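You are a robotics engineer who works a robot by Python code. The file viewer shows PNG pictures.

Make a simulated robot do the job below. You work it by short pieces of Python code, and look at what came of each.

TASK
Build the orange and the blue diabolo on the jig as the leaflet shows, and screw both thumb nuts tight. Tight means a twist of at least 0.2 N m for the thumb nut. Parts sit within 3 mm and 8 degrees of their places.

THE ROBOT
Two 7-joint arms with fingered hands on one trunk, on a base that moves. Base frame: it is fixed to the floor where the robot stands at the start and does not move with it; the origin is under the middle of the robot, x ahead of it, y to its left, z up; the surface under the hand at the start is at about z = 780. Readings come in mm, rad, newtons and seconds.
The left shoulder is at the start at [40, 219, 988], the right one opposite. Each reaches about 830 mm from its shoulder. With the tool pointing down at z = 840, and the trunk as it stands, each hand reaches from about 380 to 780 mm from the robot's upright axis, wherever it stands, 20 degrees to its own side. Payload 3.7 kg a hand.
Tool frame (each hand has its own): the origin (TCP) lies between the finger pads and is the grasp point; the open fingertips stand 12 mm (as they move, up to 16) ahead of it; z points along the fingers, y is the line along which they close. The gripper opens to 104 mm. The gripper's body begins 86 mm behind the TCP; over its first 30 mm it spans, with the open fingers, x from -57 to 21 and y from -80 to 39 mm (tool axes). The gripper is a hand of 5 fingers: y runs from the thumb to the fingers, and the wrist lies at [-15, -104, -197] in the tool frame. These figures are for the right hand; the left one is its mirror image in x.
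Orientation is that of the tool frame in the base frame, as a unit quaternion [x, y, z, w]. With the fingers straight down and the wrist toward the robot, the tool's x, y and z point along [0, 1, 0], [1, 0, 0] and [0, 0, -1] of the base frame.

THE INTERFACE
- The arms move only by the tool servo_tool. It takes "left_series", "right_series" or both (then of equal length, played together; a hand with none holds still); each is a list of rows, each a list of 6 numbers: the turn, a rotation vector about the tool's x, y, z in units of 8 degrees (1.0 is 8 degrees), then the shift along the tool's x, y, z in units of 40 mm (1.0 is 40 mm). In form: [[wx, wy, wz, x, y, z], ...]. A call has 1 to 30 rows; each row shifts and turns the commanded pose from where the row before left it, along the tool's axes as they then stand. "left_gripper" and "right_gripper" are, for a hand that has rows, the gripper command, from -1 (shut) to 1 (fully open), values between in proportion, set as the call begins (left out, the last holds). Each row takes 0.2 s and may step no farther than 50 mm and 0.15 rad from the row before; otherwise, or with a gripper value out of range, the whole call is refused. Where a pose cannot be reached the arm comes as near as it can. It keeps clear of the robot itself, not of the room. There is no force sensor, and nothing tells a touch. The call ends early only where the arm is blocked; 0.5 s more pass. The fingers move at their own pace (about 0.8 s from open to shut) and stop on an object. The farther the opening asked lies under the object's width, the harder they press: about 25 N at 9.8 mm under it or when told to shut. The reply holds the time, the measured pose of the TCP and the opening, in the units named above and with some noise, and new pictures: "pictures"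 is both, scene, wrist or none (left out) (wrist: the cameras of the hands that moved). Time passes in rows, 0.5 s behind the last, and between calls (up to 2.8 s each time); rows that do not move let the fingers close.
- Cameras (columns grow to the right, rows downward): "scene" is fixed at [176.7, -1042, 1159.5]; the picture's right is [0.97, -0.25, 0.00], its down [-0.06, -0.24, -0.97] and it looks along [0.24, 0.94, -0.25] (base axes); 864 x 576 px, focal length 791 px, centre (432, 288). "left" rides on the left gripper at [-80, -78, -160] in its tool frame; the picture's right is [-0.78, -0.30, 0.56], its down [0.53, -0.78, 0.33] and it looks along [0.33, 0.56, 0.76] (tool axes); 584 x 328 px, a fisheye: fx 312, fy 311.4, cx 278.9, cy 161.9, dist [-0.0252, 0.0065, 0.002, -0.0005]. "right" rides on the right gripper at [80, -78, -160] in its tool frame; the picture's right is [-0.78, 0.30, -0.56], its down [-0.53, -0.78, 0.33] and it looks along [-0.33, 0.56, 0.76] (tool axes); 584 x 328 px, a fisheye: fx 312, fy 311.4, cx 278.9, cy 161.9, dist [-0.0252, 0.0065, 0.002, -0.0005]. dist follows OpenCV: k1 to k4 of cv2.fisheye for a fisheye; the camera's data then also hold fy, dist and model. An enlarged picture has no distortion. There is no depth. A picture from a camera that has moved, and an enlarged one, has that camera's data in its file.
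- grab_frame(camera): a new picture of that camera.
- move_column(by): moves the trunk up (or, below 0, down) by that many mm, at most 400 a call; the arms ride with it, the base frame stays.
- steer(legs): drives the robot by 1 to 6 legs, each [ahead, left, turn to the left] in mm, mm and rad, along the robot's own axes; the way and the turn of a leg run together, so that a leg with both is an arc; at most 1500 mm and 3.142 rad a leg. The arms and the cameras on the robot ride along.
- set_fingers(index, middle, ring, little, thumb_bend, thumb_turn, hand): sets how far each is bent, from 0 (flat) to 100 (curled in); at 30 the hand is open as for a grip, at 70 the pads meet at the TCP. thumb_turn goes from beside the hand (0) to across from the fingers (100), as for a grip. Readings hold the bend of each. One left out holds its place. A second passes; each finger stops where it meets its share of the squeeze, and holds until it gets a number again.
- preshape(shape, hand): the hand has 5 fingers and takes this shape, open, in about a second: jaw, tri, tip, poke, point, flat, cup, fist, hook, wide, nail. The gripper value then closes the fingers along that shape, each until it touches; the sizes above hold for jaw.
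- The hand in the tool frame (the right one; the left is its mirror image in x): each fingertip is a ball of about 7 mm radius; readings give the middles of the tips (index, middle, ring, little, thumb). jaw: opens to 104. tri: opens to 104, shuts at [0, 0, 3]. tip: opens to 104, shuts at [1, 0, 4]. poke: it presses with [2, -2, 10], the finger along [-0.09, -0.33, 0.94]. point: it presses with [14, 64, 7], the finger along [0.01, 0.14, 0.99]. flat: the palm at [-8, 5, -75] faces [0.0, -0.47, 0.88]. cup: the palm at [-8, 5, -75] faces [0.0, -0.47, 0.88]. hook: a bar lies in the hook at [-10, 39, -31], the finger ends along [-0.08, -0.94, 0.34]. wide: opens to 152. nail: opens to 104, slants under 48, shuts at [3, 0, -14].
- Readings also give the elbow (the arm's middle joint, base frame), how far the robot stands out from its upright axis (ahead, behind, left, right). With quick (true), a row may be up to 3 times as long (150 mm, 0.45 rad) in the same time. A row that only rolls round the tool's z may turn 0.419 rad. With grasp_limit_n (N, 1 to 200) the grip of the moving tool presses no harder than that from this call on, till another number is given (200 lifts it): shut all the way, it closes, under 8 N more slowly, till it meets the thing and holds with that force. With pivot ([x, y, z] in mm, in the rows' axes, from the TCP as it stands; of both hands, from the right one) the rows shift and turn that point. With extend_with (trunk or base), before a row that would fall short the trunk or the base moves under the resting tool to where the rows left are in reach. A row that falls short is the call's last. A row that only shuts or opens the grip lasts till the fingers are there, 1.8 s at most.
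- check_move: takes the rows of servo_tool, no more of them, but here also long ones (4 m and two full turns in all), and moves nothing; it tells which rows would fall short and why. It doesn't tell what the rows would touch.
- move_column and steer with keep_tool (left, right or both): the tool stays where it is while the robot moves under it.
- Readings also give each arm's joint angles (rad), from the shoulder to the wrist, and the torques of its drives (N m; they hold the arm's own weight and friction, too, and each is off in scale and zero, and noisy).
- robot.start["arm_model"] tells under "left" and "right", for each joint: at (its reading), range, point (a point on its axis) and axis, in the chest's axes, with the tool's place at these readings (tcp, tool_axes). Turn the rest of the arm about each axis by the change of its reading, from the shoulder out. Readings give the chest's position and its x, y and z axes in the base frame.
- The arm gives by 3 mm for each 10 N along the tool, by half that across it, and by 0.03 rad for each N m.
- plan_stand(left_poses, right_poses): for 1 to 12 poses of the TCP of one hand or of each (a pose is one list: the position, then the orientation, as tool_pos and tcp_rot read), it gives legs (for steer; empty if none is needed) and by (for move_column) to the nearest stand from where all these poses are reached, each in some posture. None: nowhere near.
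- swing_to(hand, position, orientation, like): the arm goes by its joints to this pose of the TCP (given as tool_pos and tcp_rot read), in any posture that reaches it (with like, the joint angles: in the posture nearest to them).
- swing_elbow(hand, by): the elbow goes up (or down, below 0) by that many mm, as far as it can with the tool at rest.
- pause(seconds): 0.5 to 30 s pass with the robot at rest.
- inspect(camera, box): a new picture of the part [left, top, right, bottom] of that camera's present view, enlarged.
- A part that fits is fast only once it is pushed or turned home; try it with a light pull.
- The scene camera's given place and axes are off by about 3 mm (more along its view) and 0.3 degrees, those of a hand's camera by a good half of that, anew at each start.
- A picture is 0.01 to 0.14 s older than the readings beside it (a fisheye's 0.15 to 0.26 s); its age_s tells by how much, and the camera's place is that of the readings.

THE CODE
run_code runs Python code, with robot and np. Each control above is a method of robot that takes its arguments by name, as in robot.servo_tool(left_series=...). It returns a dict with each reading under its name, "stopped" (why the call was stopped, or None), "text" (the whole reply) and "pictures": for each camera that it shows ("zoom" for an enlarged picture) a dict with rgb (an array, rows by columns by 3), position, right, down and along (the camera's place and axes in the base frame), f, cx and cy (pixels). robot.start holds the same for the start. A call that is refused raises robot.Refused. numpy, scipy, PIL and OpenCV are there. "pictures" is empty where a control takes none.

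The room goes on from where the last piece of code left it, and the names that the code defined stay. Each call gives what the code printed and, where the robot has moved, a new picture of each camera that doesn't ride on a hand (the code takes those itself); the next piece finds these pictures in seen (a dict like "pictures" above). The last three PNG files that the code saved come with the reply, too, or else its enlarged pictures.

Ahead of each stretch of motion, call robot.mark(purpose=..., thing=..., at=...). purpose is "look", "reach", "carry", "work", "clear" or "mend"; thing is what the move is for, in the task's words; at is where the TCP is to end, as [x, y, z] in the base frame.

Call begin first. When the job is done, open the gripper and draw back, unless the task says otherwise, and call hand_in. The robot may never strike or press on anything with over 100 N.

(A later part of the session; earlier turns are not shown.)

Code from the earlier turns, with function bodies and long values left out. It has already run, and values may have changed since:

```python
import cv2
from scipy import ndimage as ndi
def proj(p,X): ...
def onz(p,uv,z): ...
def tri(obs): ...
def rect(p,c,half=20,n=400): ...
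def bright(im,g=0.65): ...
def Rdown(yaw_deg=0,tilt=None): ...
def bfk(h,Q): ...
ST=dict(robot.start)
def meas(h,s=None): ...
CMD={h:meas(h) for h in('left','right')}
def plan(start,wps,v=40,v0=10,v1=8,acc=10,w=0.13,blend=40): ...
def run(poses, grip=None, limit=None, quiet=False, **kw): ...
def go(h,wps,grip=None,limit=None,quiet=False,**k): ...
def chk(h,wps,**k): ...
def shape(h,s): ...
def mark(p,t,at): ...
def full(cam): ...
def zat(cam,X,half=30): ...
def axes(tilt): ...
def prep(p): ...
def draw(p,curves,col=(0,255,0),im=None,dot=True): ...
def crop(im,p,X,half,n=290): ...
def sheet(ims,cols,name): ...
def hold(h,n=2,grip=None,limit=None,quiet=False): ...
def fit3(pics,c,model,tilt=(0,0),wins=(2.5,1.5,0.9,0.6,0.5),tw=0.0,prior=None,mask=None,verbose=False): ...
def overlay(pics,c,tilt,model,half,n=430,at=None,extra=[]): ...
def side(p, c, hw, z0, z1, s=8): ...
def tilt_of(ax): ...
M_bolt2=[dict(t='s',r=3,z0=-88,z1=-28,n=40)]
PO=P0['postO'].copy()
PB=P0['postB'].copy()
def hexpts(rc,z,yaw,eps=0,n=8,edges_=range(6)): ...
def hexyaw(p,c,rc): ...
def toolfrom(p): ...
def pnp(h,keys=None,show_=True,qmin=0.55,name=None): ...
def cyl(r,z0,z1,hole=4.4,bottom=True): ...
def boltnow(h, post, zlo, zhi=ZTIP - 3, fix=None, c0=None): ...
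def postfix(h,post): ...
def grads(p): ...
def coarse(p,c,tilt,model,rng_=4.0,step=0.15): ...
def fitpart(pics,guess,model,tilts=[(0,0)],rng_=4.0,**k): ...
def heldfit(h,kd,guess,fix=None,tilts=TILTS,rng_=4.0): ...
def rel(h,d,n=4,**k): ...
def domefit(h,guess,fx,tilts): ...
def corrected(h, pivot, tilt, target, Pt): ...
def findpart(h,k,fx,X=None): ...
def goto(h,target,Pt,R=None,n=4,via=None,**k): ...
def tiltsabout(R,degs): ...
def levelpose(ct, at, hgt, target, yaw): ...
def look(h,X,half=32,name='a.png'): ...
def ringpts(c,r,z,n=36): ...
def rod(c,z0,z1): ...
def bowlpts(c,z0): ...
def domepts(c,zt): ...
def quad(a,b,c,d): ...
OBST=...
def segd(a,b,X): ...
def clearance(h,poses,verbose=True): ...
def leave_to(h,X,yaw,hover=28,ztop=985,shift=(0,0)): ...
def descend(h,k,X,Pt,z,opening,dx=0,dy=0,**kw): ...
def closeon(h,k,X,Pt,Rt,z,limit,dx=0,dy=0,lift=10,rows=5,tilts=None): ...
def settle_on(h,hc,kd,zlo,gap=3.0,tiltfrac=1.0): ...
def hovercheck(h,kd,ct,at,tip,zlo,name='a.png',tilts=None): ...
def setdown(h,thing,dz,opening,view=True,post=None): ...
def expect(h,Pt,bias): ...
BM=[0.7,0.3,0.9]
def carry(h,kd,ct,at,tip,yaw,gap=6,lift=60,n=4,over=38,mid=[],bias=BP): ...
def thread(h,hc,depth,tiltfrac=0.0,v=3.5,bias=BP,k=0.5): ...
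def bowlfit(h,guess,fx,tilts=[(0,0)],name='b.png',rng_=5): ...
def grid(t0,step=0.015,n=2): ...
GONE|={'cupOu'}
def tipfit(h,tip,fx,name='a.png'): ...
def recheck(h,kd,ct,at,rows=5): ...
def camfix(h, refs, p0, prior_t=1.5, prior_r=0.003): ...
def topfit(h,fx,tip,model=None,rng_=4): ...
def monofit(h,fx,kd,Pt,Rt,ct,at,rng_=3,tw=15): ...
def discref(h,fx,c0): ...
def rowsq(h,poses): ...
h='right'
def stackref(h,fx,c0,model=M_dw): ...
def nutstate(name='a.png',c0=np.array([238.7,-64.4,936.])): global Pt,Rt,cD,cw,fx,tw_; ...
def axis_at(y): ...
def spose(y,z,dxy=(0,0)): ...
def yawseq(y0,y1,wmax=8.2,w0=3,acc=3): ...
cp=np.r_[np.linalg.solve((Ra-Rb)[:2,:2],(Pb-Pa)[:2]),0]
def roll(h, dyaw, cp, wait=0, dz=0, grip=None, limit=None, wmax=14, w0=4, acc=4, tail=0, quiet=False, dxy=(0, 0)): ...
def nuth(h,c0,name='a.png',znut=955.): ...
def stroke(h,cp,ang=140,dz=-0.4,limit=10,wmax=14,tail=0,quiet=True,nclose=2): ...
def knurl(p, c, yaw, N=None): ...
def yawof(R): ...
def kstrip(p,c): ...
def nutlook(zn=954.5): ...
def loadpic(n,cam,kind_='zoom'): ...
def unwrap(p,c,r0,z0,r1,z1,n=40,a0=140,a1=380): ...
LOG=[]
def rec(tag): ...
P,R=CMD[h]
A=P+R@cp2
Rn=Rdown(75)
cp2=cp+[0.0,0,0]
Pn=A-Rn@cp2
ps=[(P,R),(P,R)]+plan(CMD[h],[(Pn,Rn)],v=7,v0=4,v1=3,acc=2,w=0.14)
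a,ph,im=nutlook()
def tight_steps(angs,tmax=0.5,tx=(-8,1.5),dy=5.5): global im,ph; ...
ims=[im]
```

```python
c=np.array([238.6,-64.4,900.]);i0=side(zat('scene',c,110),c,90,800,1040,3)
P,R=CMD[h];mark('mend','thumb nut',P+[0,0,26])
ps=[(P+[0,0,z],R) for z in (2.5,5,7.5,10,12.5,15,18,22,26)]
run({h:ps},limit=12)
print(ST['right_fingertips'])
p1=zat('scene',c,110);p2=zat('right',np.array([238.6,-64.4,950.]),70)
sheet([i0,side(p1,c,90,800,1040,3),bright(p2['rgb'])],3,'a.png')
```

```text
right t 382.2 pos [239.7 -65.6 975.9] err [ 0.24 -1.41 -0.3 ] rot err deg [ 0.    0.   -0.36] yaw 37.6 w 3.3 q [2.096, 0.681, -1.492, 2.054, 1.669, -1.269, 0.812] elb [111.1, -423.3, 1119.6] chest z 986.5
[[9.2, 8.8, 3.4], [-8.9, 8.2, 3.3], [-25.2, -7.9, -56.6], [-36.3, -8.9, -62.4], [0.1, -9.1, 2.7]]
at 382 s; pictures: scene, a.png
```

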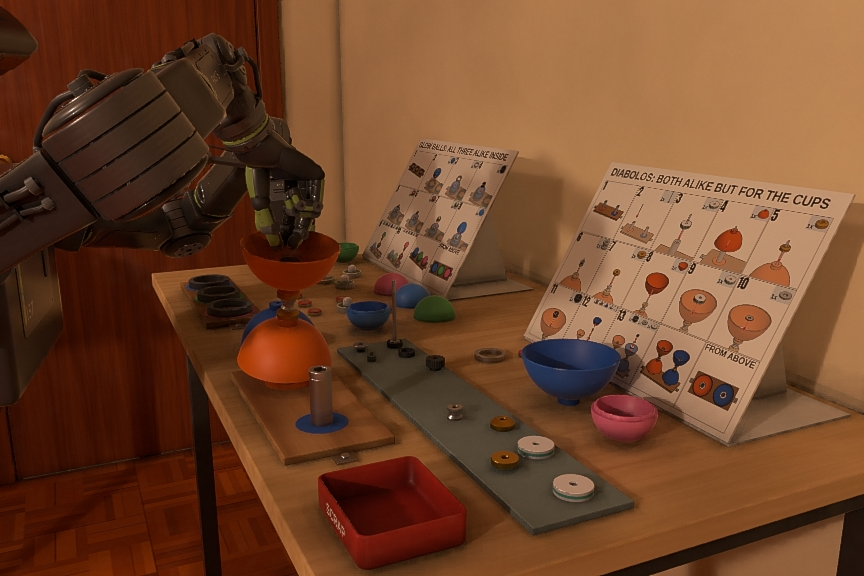

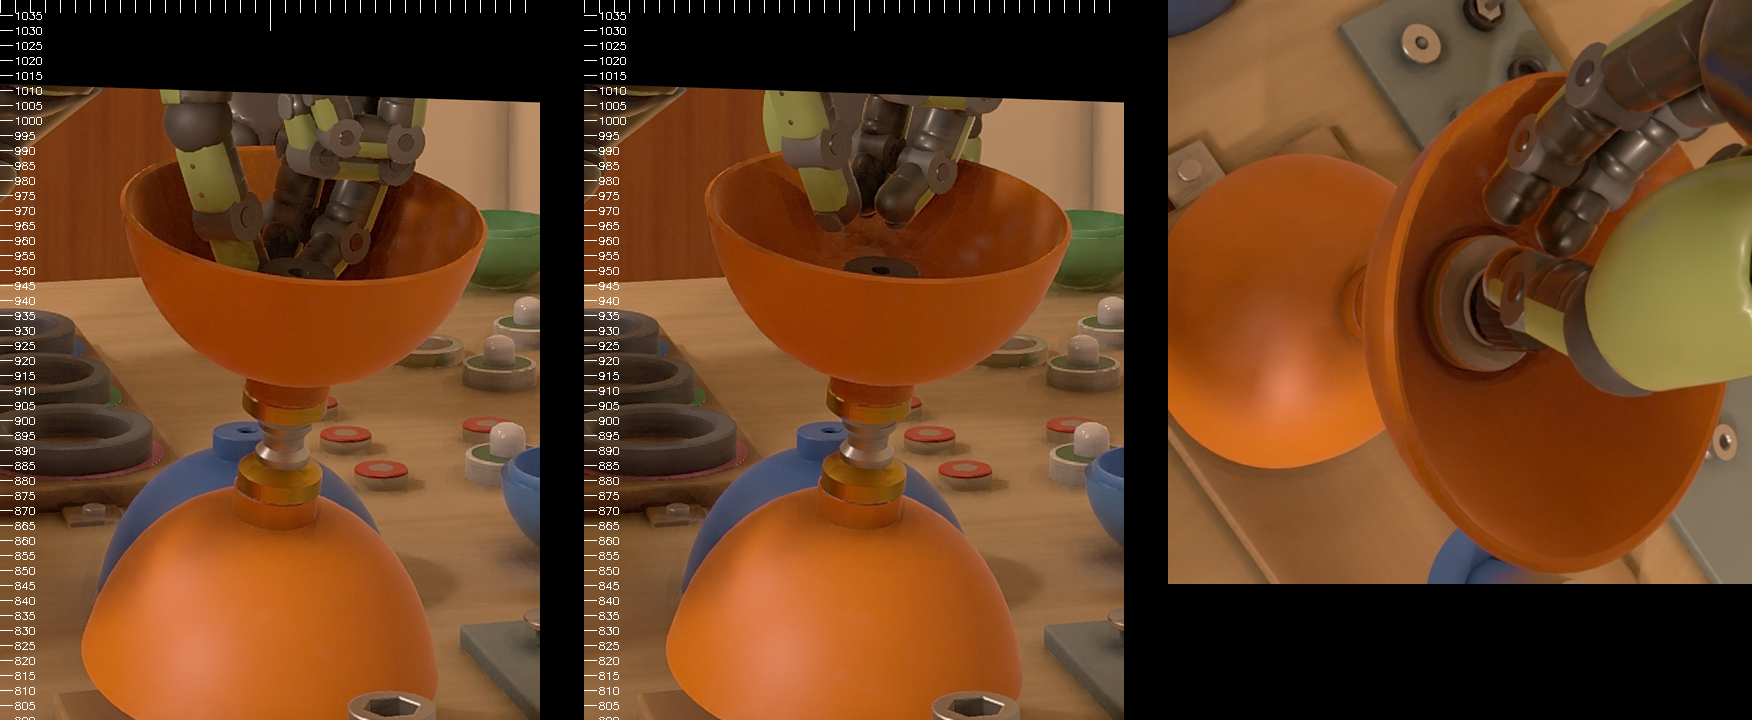

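```python
Pt,Rt,fx=pnp(h)
M_rim2=[dict(t='c',r=60,z=0,n=160),dict(t='c',r=58,z=0,n=160)]
M_stack=[dict(t='c',r=60,z=0,n=140),dict(t='c',r=58,z=0,n=100),dict(t='c',r=60,z=-158,n=60,arc='near',cam='scene'),dict(t='s',r=14,z0=-96,z1=-90,n=6,cam='scene'),dict(t='s',r=14,z0=-68,z1=-62,n=6,cam='scene'),dict(t='c',r=14,z=-96,arc='near',n=20,cam='scene'),dict(t='c',r=14,z=-62,arc='near',n=20,cam='scene')]
def stackfit(post,fx,hh,tilts,name='a.png'):
    base=np.r_[post[:2],851.];g=base+[0,0,124.5]
    pb=zat('scene',base+[0,0,45],105);pa=fx(zat(hh,g-[0,0,10],85)) if hh else None;pics=[pb]+([pa] if hh else [])
    best=None
    for tl in tilts:
        c=base+124.5*axes(tl)[:,2];u,s=coarse(pb,c,tl,M_stack,3,0.5)
        if best is None or s>best[0]: best=(s,tl,c)
    c,t,q=fit3(pics,best[2],M_stack,tilt=best[1],wins=(3,2,1.5,1,.7,.5))
    print('rim centre',c,'tilt deg',np.degrees(t),q,'foot',c-124.5*axes(t)[:,2])
    sheet(overlay([pb],c,t,M_stack,105,at=c-[0,0,80],n=700)+(overlay([pa],c,t,M_stack,80,n=700) if hh else []),2,name);return c,t
cS,tS=stackfit(PO,fx,h,grid((0.13,0.095),0.015,3))
```

```text
pnp ['spool2', 'wash1', 'cupBd'] true TCP [239.68 -64.73 976.15] -cmd [ 0.22 -0.55 -0.05] sd [0.55 0.84 0.55] rot [0.15 0.16 0.1 ] res 0.11612588006912006
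rim centre [248.22 -86.5  974.44] tilt deg [9.78 4.54] [0.35, 0.19] foot [238.41 -65.37 852.14]
at 382 s; pictures: a.png
```

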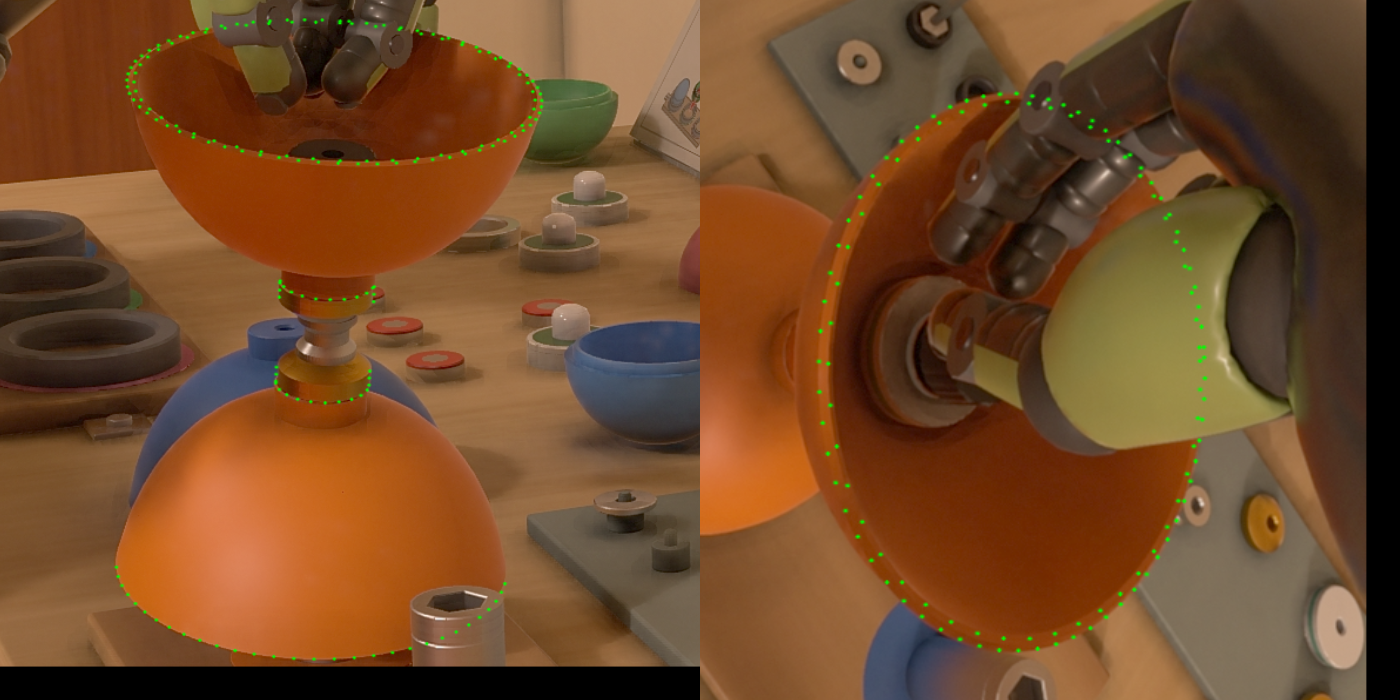

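```python
A_=axes(tS);ax=A_[:,2];foot=cS-124.5*ax;ntop=foot+103.3*ax
Rn=A_@Rdown(40);e=Pt-CMD[h][0]
Pn=ntop-Rn@np.array([-0.7,-1.0,-2.5])-e
mark('mend','thumb nut',Pn)
go(h,[(Pn+22*ax,Rn)],v=8,v0=5,v1=5,acc=3,w=0.08,quiet=True)
ps=[CMD[h]]+plan(CMD[h],[(Pn,Rn)],v=7,v0=4,v1=3,acc=2)
run({h:ps+[ps[-1]]*2},{h:35})
Pt,Rt,fx=pnp(h);cS,tS=stackfit(PO,fx,h,[tuple(tS)],'b.png')
g=cS-21.2*axes(tS)[:,2];cw,tw_,i2=monofit(h,fx,'nut',Pt,Rt,Rt.T@(g-Pt),Rt.T@axes(tS)[:,2]);sheet([bright(i2)],1,'a.png')
```

```text
right t 385.8 pos [246.2 -81.8 951.1] err [-0.25 -1.03 -0.29] rot err deg [-0.21  0.01 -0.29] yaw 39.5 w 33.5 q [1.96, 0.84, -1.484, 2.087, 1.707, -1.105, 0.71] elb [95.0, -462.4, 1073.9] chest z 987.7
pnp ['spool2', 'cupBd'] true TCP [246.06 -80.41 953.17] -cmd [-0.4   0.35  1.79] sd [0.67 1.11 0.5 ] rot [ 0.06 -0.04  0.07] res 0.016226432194372364
rim centre [248.1  -86.35 974.37] tilt deg [9.69 4.49] [0.32, 0.19] foot [238.4  -65.42 852.03]
nut [246.21 -82.62 953.54] [12.48  5.93] [0.68] in tool [-1.69 -1.27 -0.74]
at 386 s; pictures: scene, b.png, a.png
```

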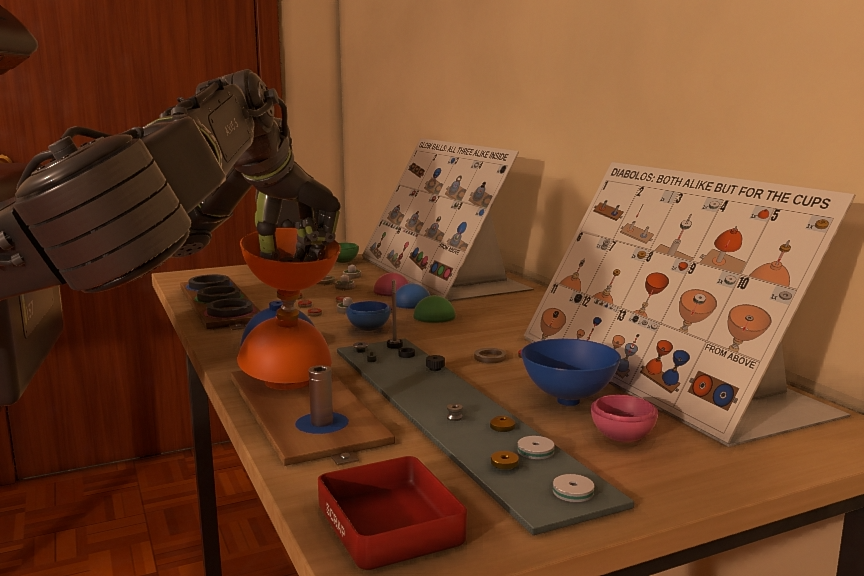

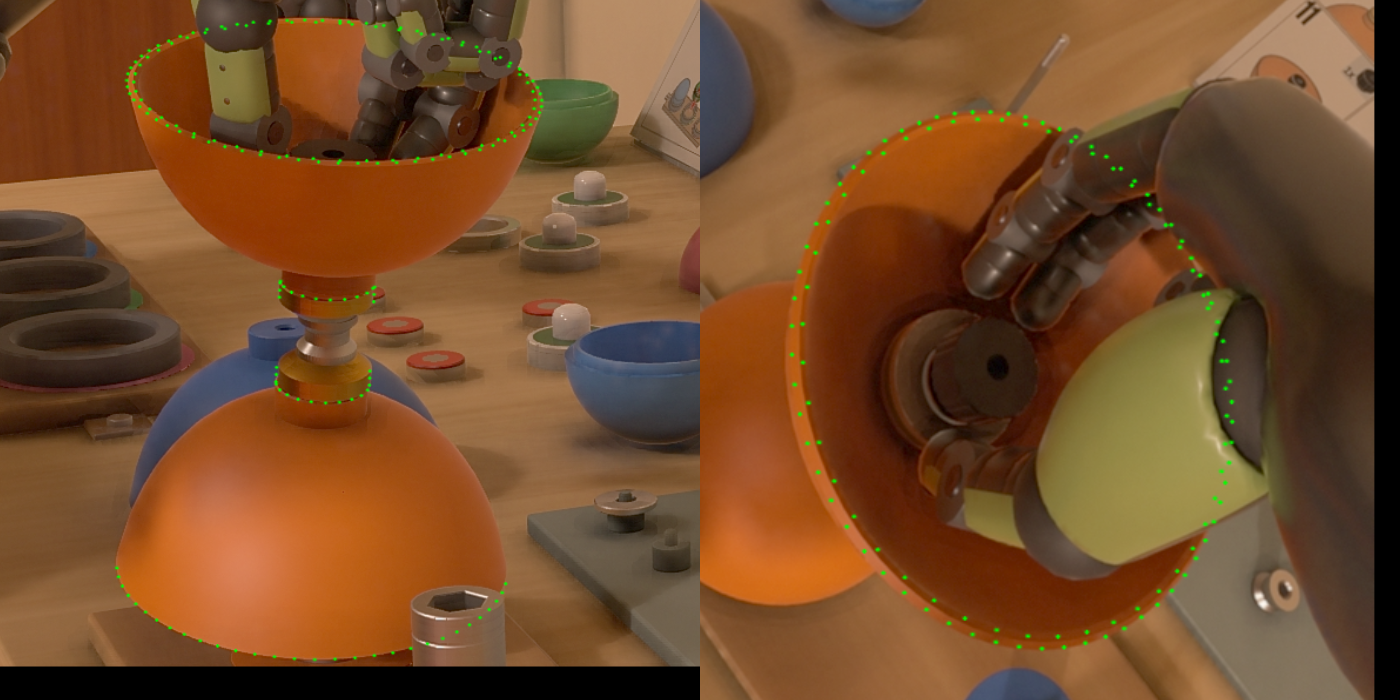

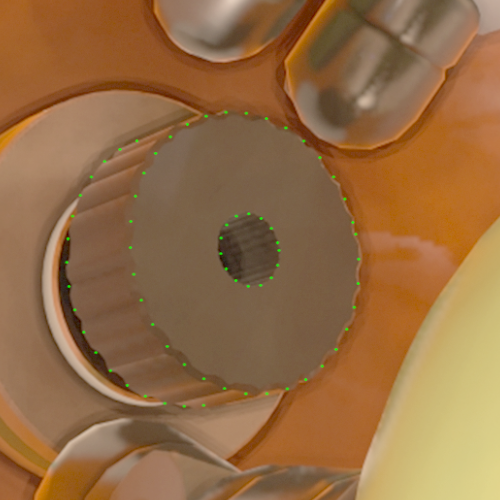

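```python
P,R=CMD[h];ax=axes(tS)[:,2];P1=P-1.5*ax+R@[-0.6,0,0]
run({h:[(P1,R)]*4},{h:3},9,quiet=True)
ft0=cw-103.3*ax;ft1=np.array([238.6,-64.3,850.8]);ps=[]
for s in (0.08,0.2,0.36,0.54,0.72,0.87,0.96,1.0):
    D=axes(np.array(tS)*(1-s))@axes(tS).T;ps.append((ft0+(ft1-ft0)*s+D@(P1-ft0),D@R))
run({h:ps})
mark('clear','thumb nut',CMD[h][0]+[0,0,60])
hold(h,2,grip=35)
Pt,Rt,fx=pnp(h);cS,tS=stackfit(PO,fx,h,grid((0,0),0.015,2),'b.png')
a,ph,im=nutlook()
```

```text
right t 389.5 pos [239.6 -63.1 950.7] err [0.19 0.19 0.51] rot err deg [-0.15  0.1  -0.41] yaw 39.6 w 18.3 q [2.044, 0.696, -1.517, 2.103, 1.613, -1.22, 0.808] elb [117.2, -426.2, 1105.1] chest z 987.7
right t 391.0 pos [240.6 -64.1 951.4] err [ 1.19 -0.81  1.21] rot err deg [-0.09 -0.05 -0.41] yaw 39.6 w 34.8 q [2.044, 0.698, -1.515, 2.101, 1.614, -1.222, 0.806] elb [117.2, -426.2, 1105.1] chest z 987.7
pnp ['spool2', 'cupBd'] true TCP [239.49 -63.05 953.  ] -cmd [0.07 0.24 2.81] sd [0.61 1.1  0.61] rot [ 0.03 -0.03  0.02] res 0.017953108072873647
rim centre [238.71 -63.9  975.48] tilt deg [-0.48  0.14] [0.22, 0.25] foot [238.4  -64.95 850.99]
disc [238.65 -63.27 936.  ] [0.69] nut top over disc 18.32 [0.61] side 0.27 nut in tool [ 0.16 -0.97 -1.31] w 34.8 tq7 0.1
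   phase -6.3
at 391 s; pictures: scene, b.png
```

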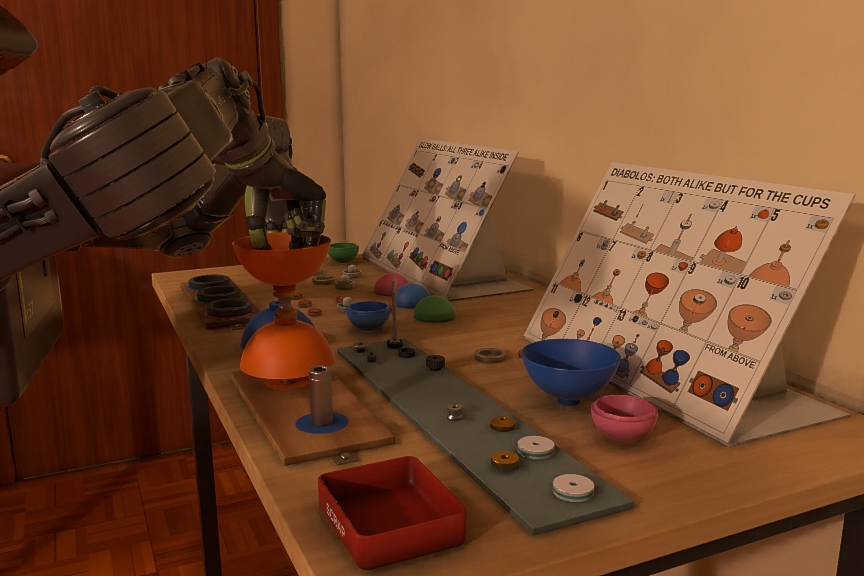

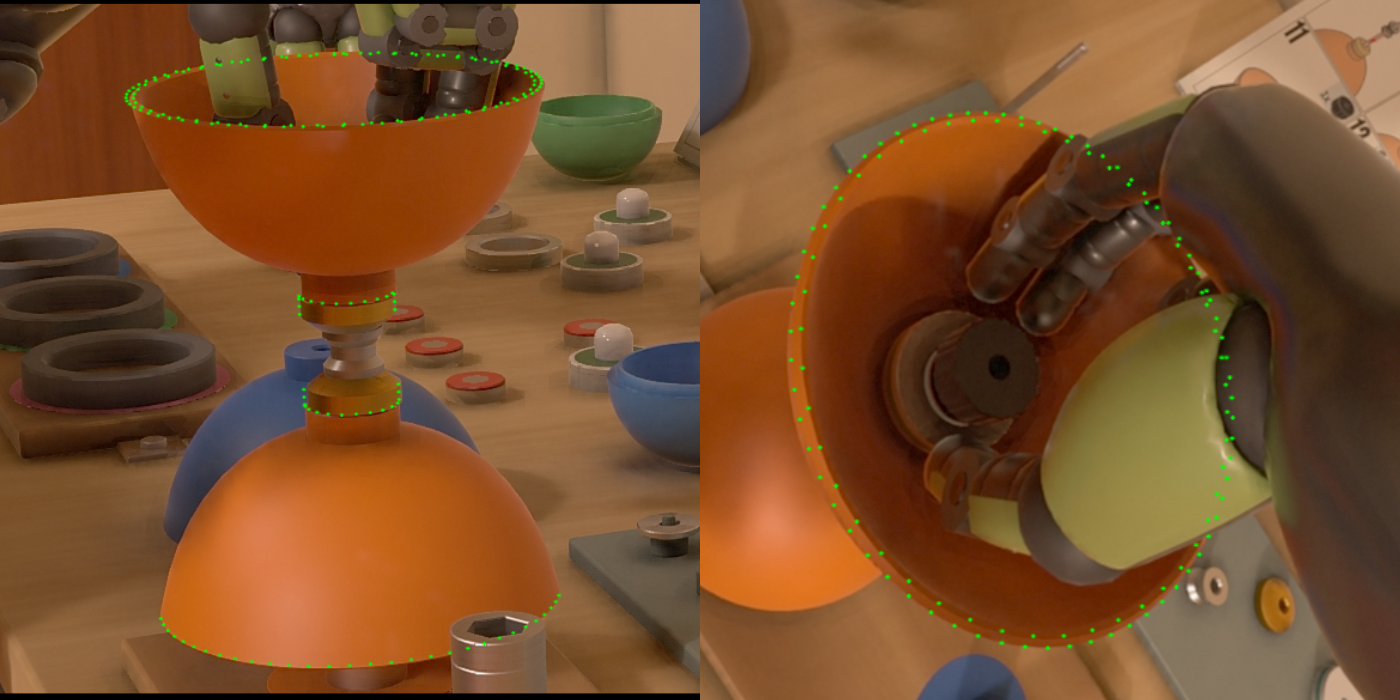

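```python
rec('free')
for l in LOG: print(l[0],'%.0f'%l[3],l[2])
extra=[(41.6,[2.019,0.7,-1.496,2.093,1.625,-1.22,0.763],[10.33,-1.64,5.91,-3.05,-0.64,0.37,0.11]),(88.1,[1.775,0.675,-1.297,1.838,2.035,-1.288,-0.3],[11.76,-0.24,6.83,-1.25,0.07,0.71,0.17])]
Fy=np.array([l[3] for l in LOG if l[0]!='turn']+[e[0] for e in extra]);Ft=np.array([l[2] for l in LOG if l[0]!='turn']+[e[2] for e in extra])
def wrench(q,tau,yaw):
    base=np.array([np.polyval(np.polyfit(Fy,Ft[:,j],2 if j==5 else 1),yaw) for j in range(7)]);base[6]=0.115
    p,r,pts,axs=bfk('right',np.array(q)[None]);J=np.c_[np.cross(axs[0],(p[0]-pts[0])/1000),axs[0]]
    sg=np.array([0.7,0.5,0.45,0.4,0.13,0.12,0.035]);pr=np.array([6,6,8,0.12,0.12,2])
    A=np.vstack([J/sg[:,None],np.diag(1/pr)]);b=np.r_[(np.array(tau)-base)/sg,np.zeros(6)]
    x=np.linalg.lstsq(A,b,rcond=None)[0];return x,np.sqrt(np.diag(np.linalg.inv(A.T@A)))
for l in LOG:
    if l[0]=='turn': x,s=wrench(l[1],l[2],l[3]);print('%.0f'%l[3],'F',x[:3],'M',x[3:],'sd Mz %.2f'%s[5])
print('first try')
for y,q,t in [(87.9,[1.81,0.681,-1.332,1.831,2.063,-1.271,-0.309],[13.61,0.29,7.24,-2.1,-0.14,0.93,0.26]),(76.1,[1.869,0.716,-1.389,1.916,1.963,-1.192,-0.058],[12.43,-0.04,6.65,-2.09,-0.34,0.71,0.26]),(64.2,[1.925,0.73,-1.431,1.988,1.843,-1.162,0.222],[12.59,-0.97,7.22,-3.01,-0.62,0.94,0.27]),(51.8,[2.0,0.726,-1.491,2.056,1.726,-1.159,0.518],[12.1,-0.9,6.96,-2.91,-0.68,0.5,0.3])]:
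    x,s=wrench(q,t,y);print(y,'F',x[:3],'M',x[3:])
```

```text
free 70 [11.51 -0.54  6.49 -1.82 -0.12  0.67  0.11]
closed 70 [11.58 -0.47  6.58 -1.97 -0.17  0.67  0.08]
turn 65 [12.27 -1.44  7.45 -2.93 -0.32  0.89  0.16]
turn 60 [12.6  -0.43  7.15 -2.52 -0.41  1.    0.19]
turn 55 [12.12 -0.95  7.37 -2.4  -0.45  0.85  0.18]
free 75 [11.32 -0.43  6.68 -1.68 -0.01  0.63  0.09]
closed 75 [11.9  -0.75  6.67 -1.99 -0.06  0.72  0.09]
turn 66 [11.68 -0.43  6.01 -2.49 -0.42  0.49  0.15]
turn 59 [10.63 -1.28  6.34 -2.89 -0.37  0.49  0.14]
turn 52 [11.75 -0.55  6.73 -3.69 -0.92  0.44  0.29]
turn 45 [12.05 -0.3   6.66 -4.26 -1.1   0.53  0.4 ]
turn 38 [ 7.56 -1.84  2.99 -0.8   0.4  -0.6   0.09]
free 40 [10.49 -1.69  6.03 -2.69 -0.6   0.45  0.1 ]
65 F [0.49 0.52 2.47] M [-0.05  0.01 -0.03] sd Mz 0.08
60 F [0.13 0.23 2.87] M [ 0.02 -0.02 -0.06] sd Mz 0.08
55 F [-0.53  0.11  2.87] M [-0.01 -0.04 -0.06] sd Mz 0.08
66 F [ 0.8  -0.74 -0.24] M [-0.01  0.01 -0.09] sd Mz 0.08
59 F [ 0.53 -0.13 -0.17] M [-0.02  0.04 -0.04] sd Mz 0.08
52 F [ 1.49 -0.99  2.15] M [-0.02 -0.01 -0.29] sd Mz 0.08
45 F [ 1.84 -0.54  3.07] M [ 0.02  0.01 -0.37] sd Mz 0.08
38 F [-2.92 -1.9  -7.61] M [ 0.02  0.02 -0.08] sd Mz 0.08
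first try
87.9 F [ 1.08 -0.36  2.03] M [-0.03 -0.02 -0.23]
76.1 F [ 0.7  -0.44  0.61] M [-0.02 -0.03 -0.24]
64.2 F [1.34 0.64 2.25] M [-0.05 -0.03 -0.22]
51.8 F [-0.09 -0.71  2.46] M [-0.03 -0.04 -0.27]
at 391 s; pictures: none, as the robot has not moved
```

```python
h='right';P,R=CMD[h];XB=np.array([402.,46.,889.6]);Rn=Rdown(60)
wps=[(P+[0,0,58],R,16),(np.r_[P[:2]+[95,60],1005],Rn,45),(XB+[0,0,45],Rn)]
ps=plan(CMD[h],wps,v=36,v0=6,v1=5,acc=7);print(len(ps),chk(h,wps)[:40]);print([p[0].round().tolist() for p in ps])
cl=clearance(h,ps[4:]+[(XB+[0,0,-14],Rn)]);print(chk(h,wps+[(XB+[0,0,-14],Rn)])[:40])
assert cl>12
mark('reach','bolt',XB+[0,0,-11])
run({h:ps});shape(h,'tip')
Pt,Rt,fx=pnp(h)
print(M_bolt2)
pa=fx(zat(h,XB-[0,0,45],60));pb=zat('scene',XB-[0,0,45],60)
c,t,q=fit3([pa,pb],XB,M_bolt2,prior=[.02,.02,50,.3,.3],wins=(3,2,1.5,1,.6,.5));print('bolt',c,np.degrees(t),q)
sheet(overlay([pa,pb],c,t,M_bolt2,60,at=c-[0,0,45],n=600),2,'a.png')
```

```text
13 every row is in reach
right fingertips a
[[239.0, -63.0, 956.0], [239.0, -63.0, 967.0], [239.0, -63.0, 985.0], [245.0, -60.0, 1006.0], [269.0, -44.0, 1007.0], [297.0, -27.0, 1006.0], [324.0, -10.0, 1001.0], [348.0, 7.0, 988.0], [367.0, 21.0, 971.0], [382.0, 31.0, 955.0], [393.0, 39.0, 944.0], [399.0, 44.0, 937.0], [402.0, 46.0, 935.0]]
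clearance [(('fore', 'bowlO'), 45), (('cam', 'bowlO'), 48), (('stalk', 'bowlO'), 57), (('base', 'bowlO'), 60)] elbow [ 196. -291. 1039.] q [ 1.73  0.23 -1.54  1.25  1.71 -1.03 -0.02]
every row is in reach
right fingertips a
right t 394.1 pos [402.7  44.7 933.7] err [ 0.7 -1.3 -0.9] rot err deg [-0.3   0.2  -0.38] yaw 59.6 w 34.8 q [1.813, 0.197, -1.471, 1.171, 1.763, -1.155, -0.038] elb [189.5, -280.6, 1063.4] chest z 987.9
right tip 104.1 [30.0, 91.0, 95.0, 96.0, 33.0, 97.0] [[-0.3, 58.6, 1.0], [-9.7, -2.5, -43.7], [-25.0, -7.7, -54.7], [-35.9, -8.4, -62.7], [0.4, -58.9, 1.2]]
pnp ['wash1'] true TCP [402.12  46.37 934.54] -cmd [ 0.12  0.37 -0.06] sd [0.71 0.71 1.97] rot [ 0.04 -0.   -0.02] res 0.00866412801103067
[{'t': 's', 'r': 3, 'z0': -88, 'z1': -28, 'n': 40}]
bolt [401.71  45.27 889.6 ] [-0.    0.07] [0.79, 0.76]
at 395 s; pictures: scene, a.png
```

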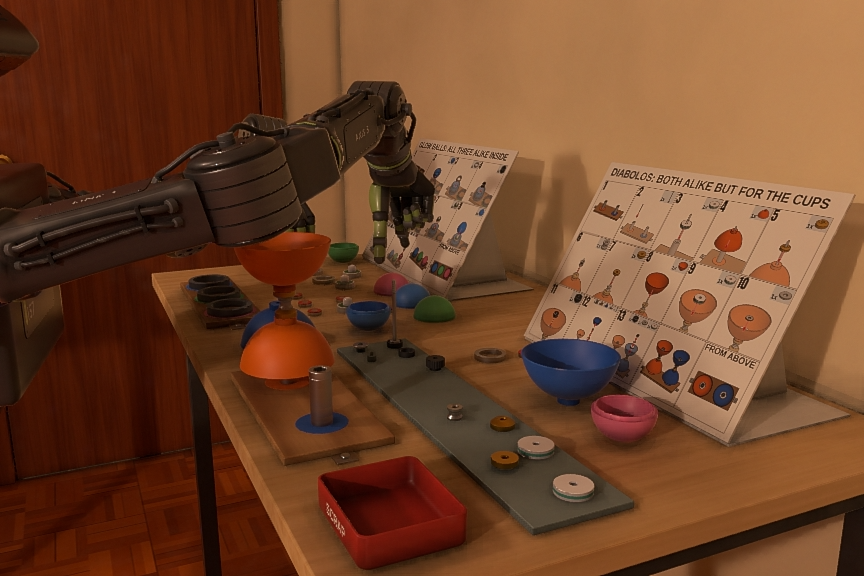

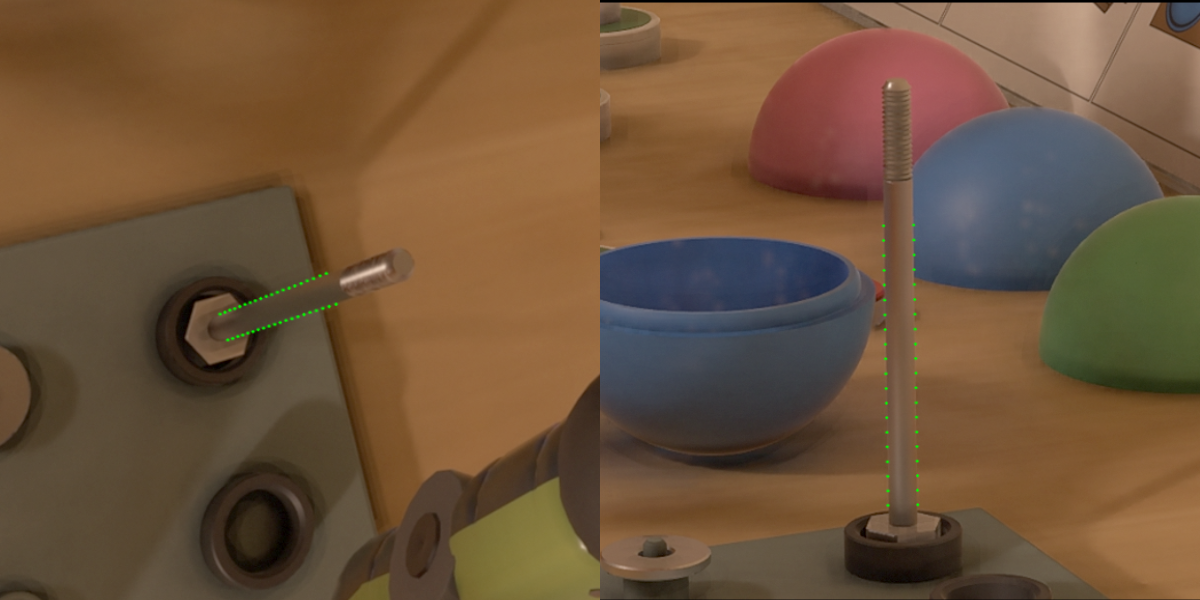

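```python
XB=np.array([401.7,45.3,889.6]);R=CMD[h][1]
G=np.r_[XB[:2],879.5]-0.5*R[:,0];Pe=expect(h,Pt,BM)
goto(h,G,Pe,via=28,grip=20,v=12,v0=4,v1=3,acc=3)
Pt,Rt,fx=pnp(h)
pa=fx(zat(h,XB-[0,0,45],60));pb=zat('scene',XB-[0,0,45],60)
c,t,q=fit3([pa,pb],XB,M_bolt2,prior=[.02,.02,50,.3,.3],wins=(3,2,1.5,1,.6,.5));print('bolt',c,np.degrees(t),q,'in tool',Rt.T@(c-14*axes(t)[:,2]-Pt),ST[h+'_fingertips'])
hd=c-92*axes(t)[:,2];pc=fx(zat(h,hd,20));print('hex',hexyaw(pc,hd,8.0))
sheet(overlay([pa,pb],c,t,M_bolt2,60,at=c-[0,0,45],n=500)+[bright(rect(pc,hd,14,500))],3,'a.png')
```

```text
right t 397.5 pos [401.5  43.  878.4] err [-0.17 -1.72 -0.58] rot err deg [-0.3   0.2  -0.38] yaw 59.6 w 18.9 q [1.735, 0.232, -1.529, 1.253, 1.705, -1.054, -0.01] elb [194.3, -290.7, 1039.0] chest z 987.9
pnp ['wash1'] true TCP [402.62  44.87 879.76] -cmd [0.96 0.15 0.77] sd [0.58 0.52 1.95] rot [ 0.03 -0.02 -0.01] res 0.009157717348813321
bolt [401.71  45.27 889.6 ] [-0.01  0.09] [0.85, 0.84] in tool [ 0.99 -0.11  4.16] [[-0.3, 17.2, 4.1], [-7.6, -4.0, -47.3], [-25.0, -7.7, -54.7], [-36.7, -8.4, -60.9], [0.2, -17.6, 2.3]]
hex (np.float32(36.15542), np.float64(8.0))
at 398 s; pictures: scene, a.png
```

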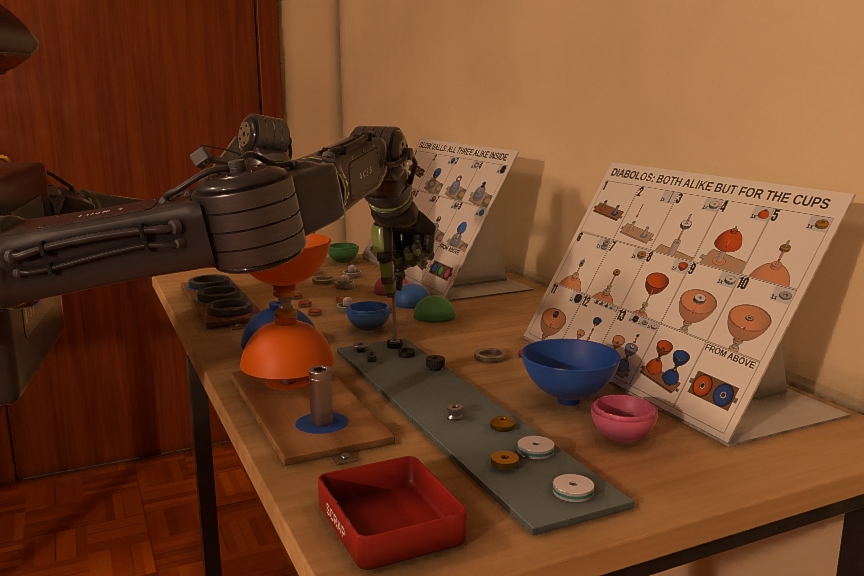

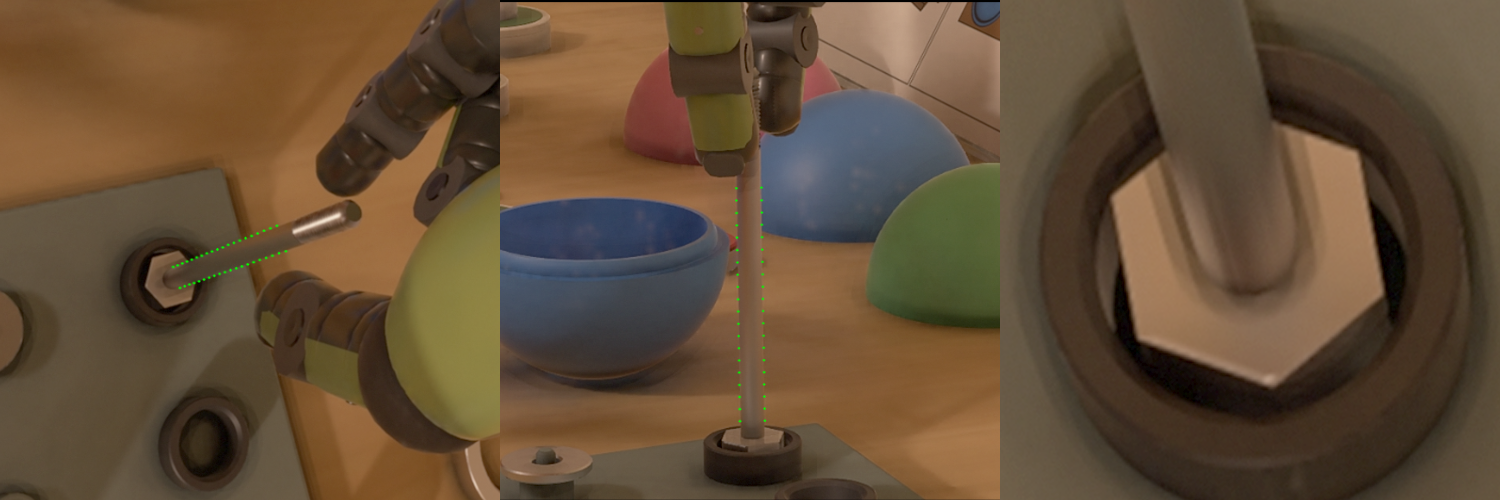

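```python
P,R=CMD[h];P1=P+0.7*R[:,0]
run({h:[(P1,R)]*4},{h:0},10);print(ST[h+'_fingertips'])
mark('carry','bolt',np.r_[PB[:2],938])
rel(h,[0,0,26],n=3,v=10,v0=3,v1=8,acc=3);GONE.add('bolt1');OBST.pop('bolt1')
Pt,Rt,fx=pnp(h)
def boltpose(fx,c0,t0=(0,0),name='a.png'):
    A=axes(t0);pa=fx(zat(h,c0-55*A[:,2],58));pb=zat('scene',c0-50*A[:,2],60)
    c,t,q=fit3([pa,pb],c0,M_bolt2,tilt=t0,prior=[.02,.02,50,.3,.3],wins=(4,3,2,1.5,1,.6,.5));A=axes(t)
    # height from the head's top in the hand picture
    hd=c-92*A[:,2];pc=fx(zat(h,hd,20));best=[]
    g=prep(pc);gm=np.sqrt(sum(cv2.Sobel(g[...,i],cv2.CV_32F,1,0)**2+cv2.Sobel(g[...,i],cv2.CV_32F,0,1)**2 for i in range(3)))
    for dz in np.arange(-4,4.1,0.25):
        for y in np.arange(-20,40,1.0):
            uv=proj(pc,hd+hexpts(8.0,dz,y,n=10)@A.T)-0.5;best.append((np.minimum(ndi.map_coordinates(gm,[uv[:,1],uv[:,0]],order=1),40).mean(),dz,y))
    s,dz,y=max(best);c=c+dz*A[:,2];hd=c-92*A[:,2]
    print('tip',c,'tilt',np.degrees(t),q,'hex',y,'score %.0f'%s,'head bottom',c-101*A[:,2])
    sheet(overlay([pa,pb],c,t,M_bolt2,60,at=c-50*A[:,2],n=500,extra=[hd+hexpts(8.0,0,y,n=4)@A.T])+[bright(crop(draw(pc,[hd+hexpts(8.0,0,y,n=6)@A.T]),pc,hd,16,500))],3,name)
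    return c,t,y
cb,tb,hy=boltpose(fx,XB+[0,0,26])
print('in tool',Rt.T@(cb-Pt),'axis',np.degrees(Rt.T@axes(tb)[:,2])[:2],ST[h+'_fingertips'])
```

```text
right t 399.6 pos [401.3  44.1 879.1] err [ 0.24 -0.97  0.12] rot err deg [-0.3   0.2  -0.38] yaw 59.6 w 0.0 q [1.735, 0.234, -1.529, 1.258, 1.703, -1.052, -0.005] elb [194.3, -290.7, 1039.0] chest z 987.9
[[2.6, 2.6, 2.3], [-7.9, -3.6, -58.1], [-25.2, -6.1, -64.3], [-35.9, -6.7, -69.5], [-1.0, -3.9, 1.6]]
right t 401.4 pos [401.6  44.3 906.4] err [ 0.54 -0.77  1.42] rot err deg [-0.3   0.2  -0.38] yaw 59.6 w 0.0 q [1.77, 0.222, -1.497, 1.225, 1.728, -1.103, -0.017] elb [196.3, -288.6, 1051.8] chest z 987.9
pnp ['wash1'] true TCP [401.56  45.04 906.45] -cmd [ 0.5  -0.03  1.46] sd [0.64 0.61 1.96] rot [ 0.03 -0.01 -0.01] res 0.006879096263844531
tip [414.34  49.53 914.63] tilt [-6.9  12.57] [0.1, 0.21] hex -11.0 score 26 head bottom [392.42  37.49 816.78]
in tool [-8.73 10.31 -8.23] axis [-7.22 11.96] [[2.6, 2.6, 2.3], [-8.5, -1.9, -57.8], [-24.4, -3.7, -66.1], [-36.6, -5.7, -70.5], [-1.0, -3.9, 1.6]]
at 401 s; pictures: scene, a.png
```

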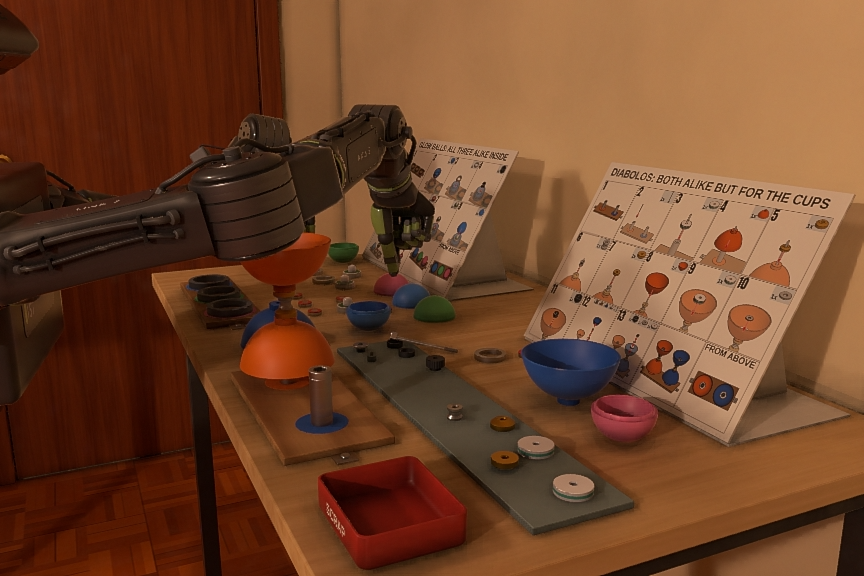

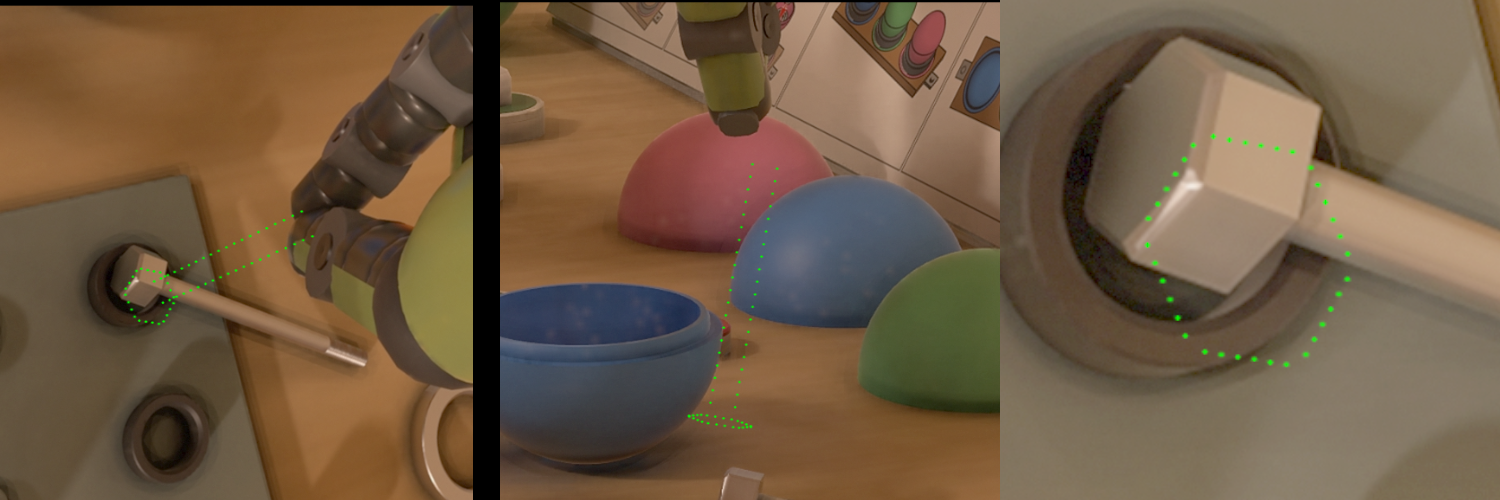

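```python
g=np.array([445.,30,795])
pa=fx(zat(h,g,75));pb=zat('scene',g,60);pl=zat('left',g,75)
sheet([bright(pa['rgb']),bright(pb['rgb'])]+([bright(pl['rgb'])] if pl else []),3,'a.png')
print([p['rgb'].shape for p in (pa,pb)])
```

```text
[(584, 584, 3), (576, 864, 3)]
at 401 s; pictures: none, as the robot has not moved
```

View /workdir/runs/start0/a.png

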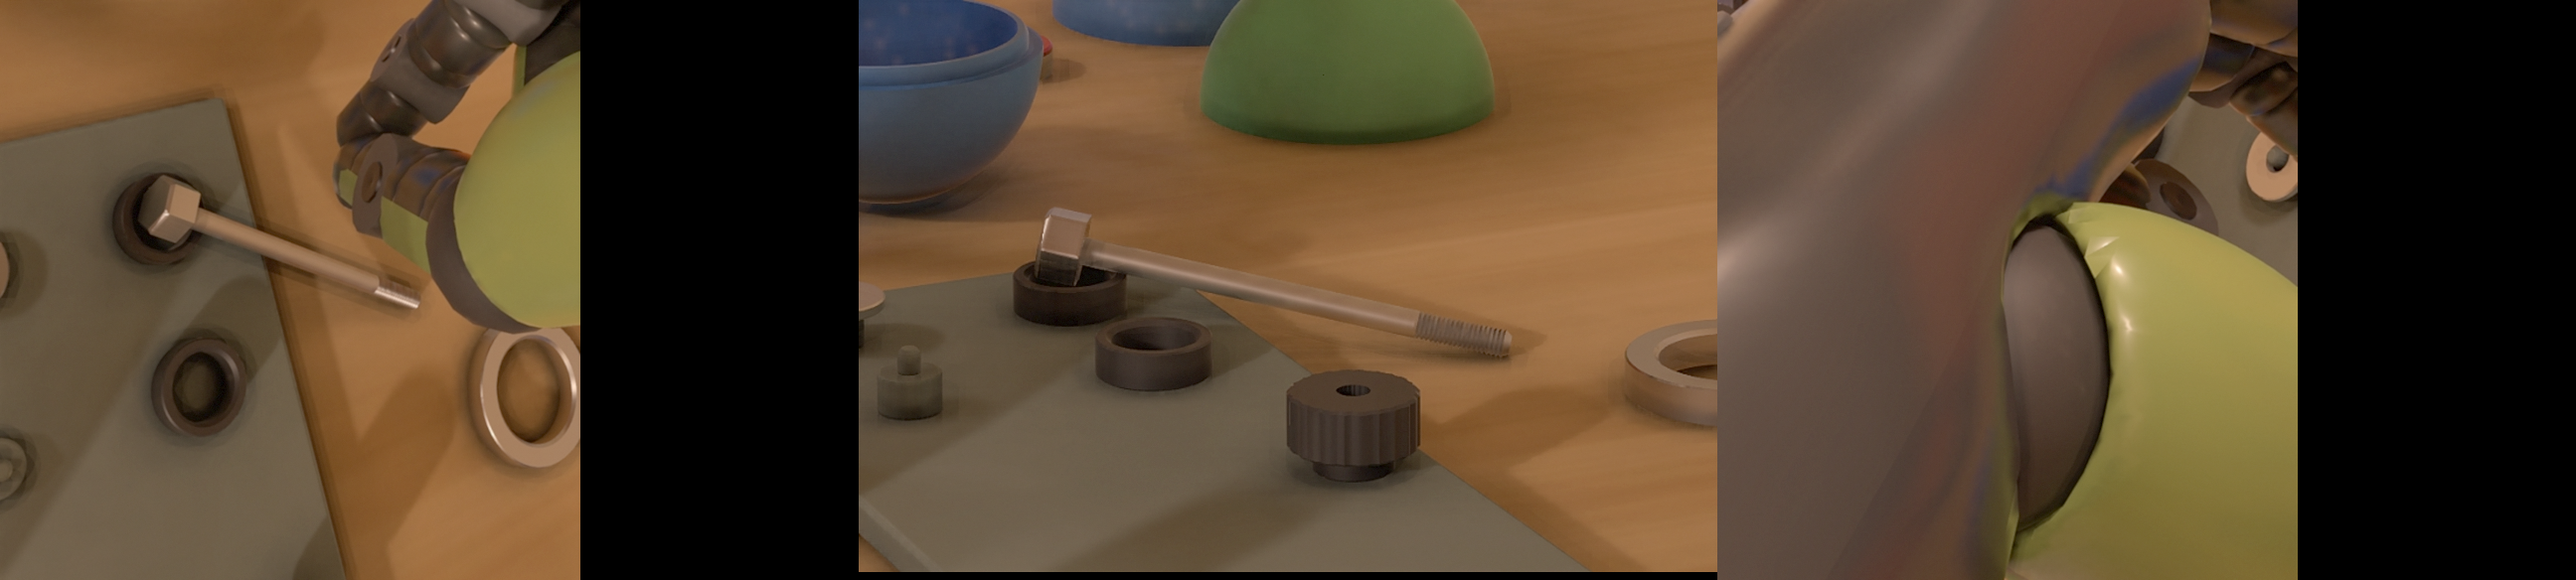

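```python
tipL,r1=tri([(pa,np.array([422,304.])),(pb,np.array([655,345.]))]);junc,r2=tri([(pa,np.array([196,218.])),(pb,np.array([229.7,253.6]))])
axL=(tipL-junc)/np.linalg.norm(tipL-junc);print(tipL,r1,junc,r2,np.linalg.norm(tipL-junc),axL)
tL=tilt_of(axL)
cL,tL,q=fit3([pa,pb],junc+92*axL,[dict(t='s',r=3,z0=-88,z1=-22,n=40)],tilt=tL,prior=[.3,.3,.3,.3,.3],wins=(1.5,1,.6,.5));axL=axes(tL)[:,2];print(cL,axL,q,'junction',cL-92*axL,'azimuth',np.degrees(np.arctan2(axL[1],axL[0])),'slope',np.degrees(np.arcsin(axL[2])))
ps_=full('scene')
def sc(u,v,z): return onz(ps_,np.array([u,v],float),z)
print('bin bottom corners',sc(357,568,781),sc(467,541,781),sc(320,497,781))
for z in (810,815,820,825): print('bin top',z,sc(357,538,z),sc(467,507,z),sc(318,474,z),sc(412,456,z))
print('jig',sc(286,465,781),sc(395,444,781),[ (z,sc(286,456,z).round(),sc(395,436,z).round(),sc(232,373,z).round()) for z in (791,795)])
print('table edge',sc(300,560,781),sc(230,415,781),sc(160,285,781))
print('ring',sc(489,354,789),'green',sc(434,318,781))
sheet(overlay([pa,pb],cL,tL,[dict(t='s',r=3,z0=-88,z1=-22,n=40)],60,at=cL-50*axL,n=500),2,'b.png')
```

```text
[489.19  13.59 784.11] [0.39 0.39] [406.52  44.17 802.06] [1.52 1.52] 89.95543645865791 [ 0.92 -0.34 -0.2 ]
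[491.08  13.05 782.89] [ 0.92 -0.34 -0.2 ] [0.4, 0.85] junction [406.58  44.67 800.92] azimuth -20.52031901131184 slope -11.298321059097132
bin bottom corners [ 260.1  -478.09  781.  ] [ 357.88 -463.38  781.  ] [ 244.47 -355.25  781.  ]
bin top 810 [ 260.47 -480.94  810.  ] [ 359.46 -457.57  810.  ] [ 242.67 -364.56  810.  ] [ 335.74 -351.17  810.  ]
bin top 815 [ 259.31 -488.97  815.  ] [ 356.89 -465.93  815.  ] [ 241.77 -374.25  815.  ] [ 333.51 -361.05  815.  ]
bin top 820 [ 258.15 -496.99  820.  ] [ 354.31 -474.29  820.  ] [ 240.86 -383.94  820.  ] [ 331.27 -370.93  820.  ]
bin top 825 [ 256.99 -505.01  825.  ] [ 351.73 -482.65  825.  ] [ 239.95 -393.63  825.  ] [ 329.03 -380.81  825.  ]
jig [ 218.16 -280.11  781.  ] [ 337.31 -260.81  781.  ] [(791, array([ 219., -280.,  791.]), array([ 337., -262.,  791.]), array([168., -13., 791.])), (795, array([ 218., -288.,  795.]), array([ 336., -270.,  795.]), array([168., -25., 795.]))]
table edge [ 216.35 -454.87  781.  ] [ 163.4  -132.28  781.  ] [ 35.74 564.61 781.  ]
ring [524.13 -24.71 789.  ] green [500.89 197.6  781.  ]
at 401 s; pictures: b.png
```

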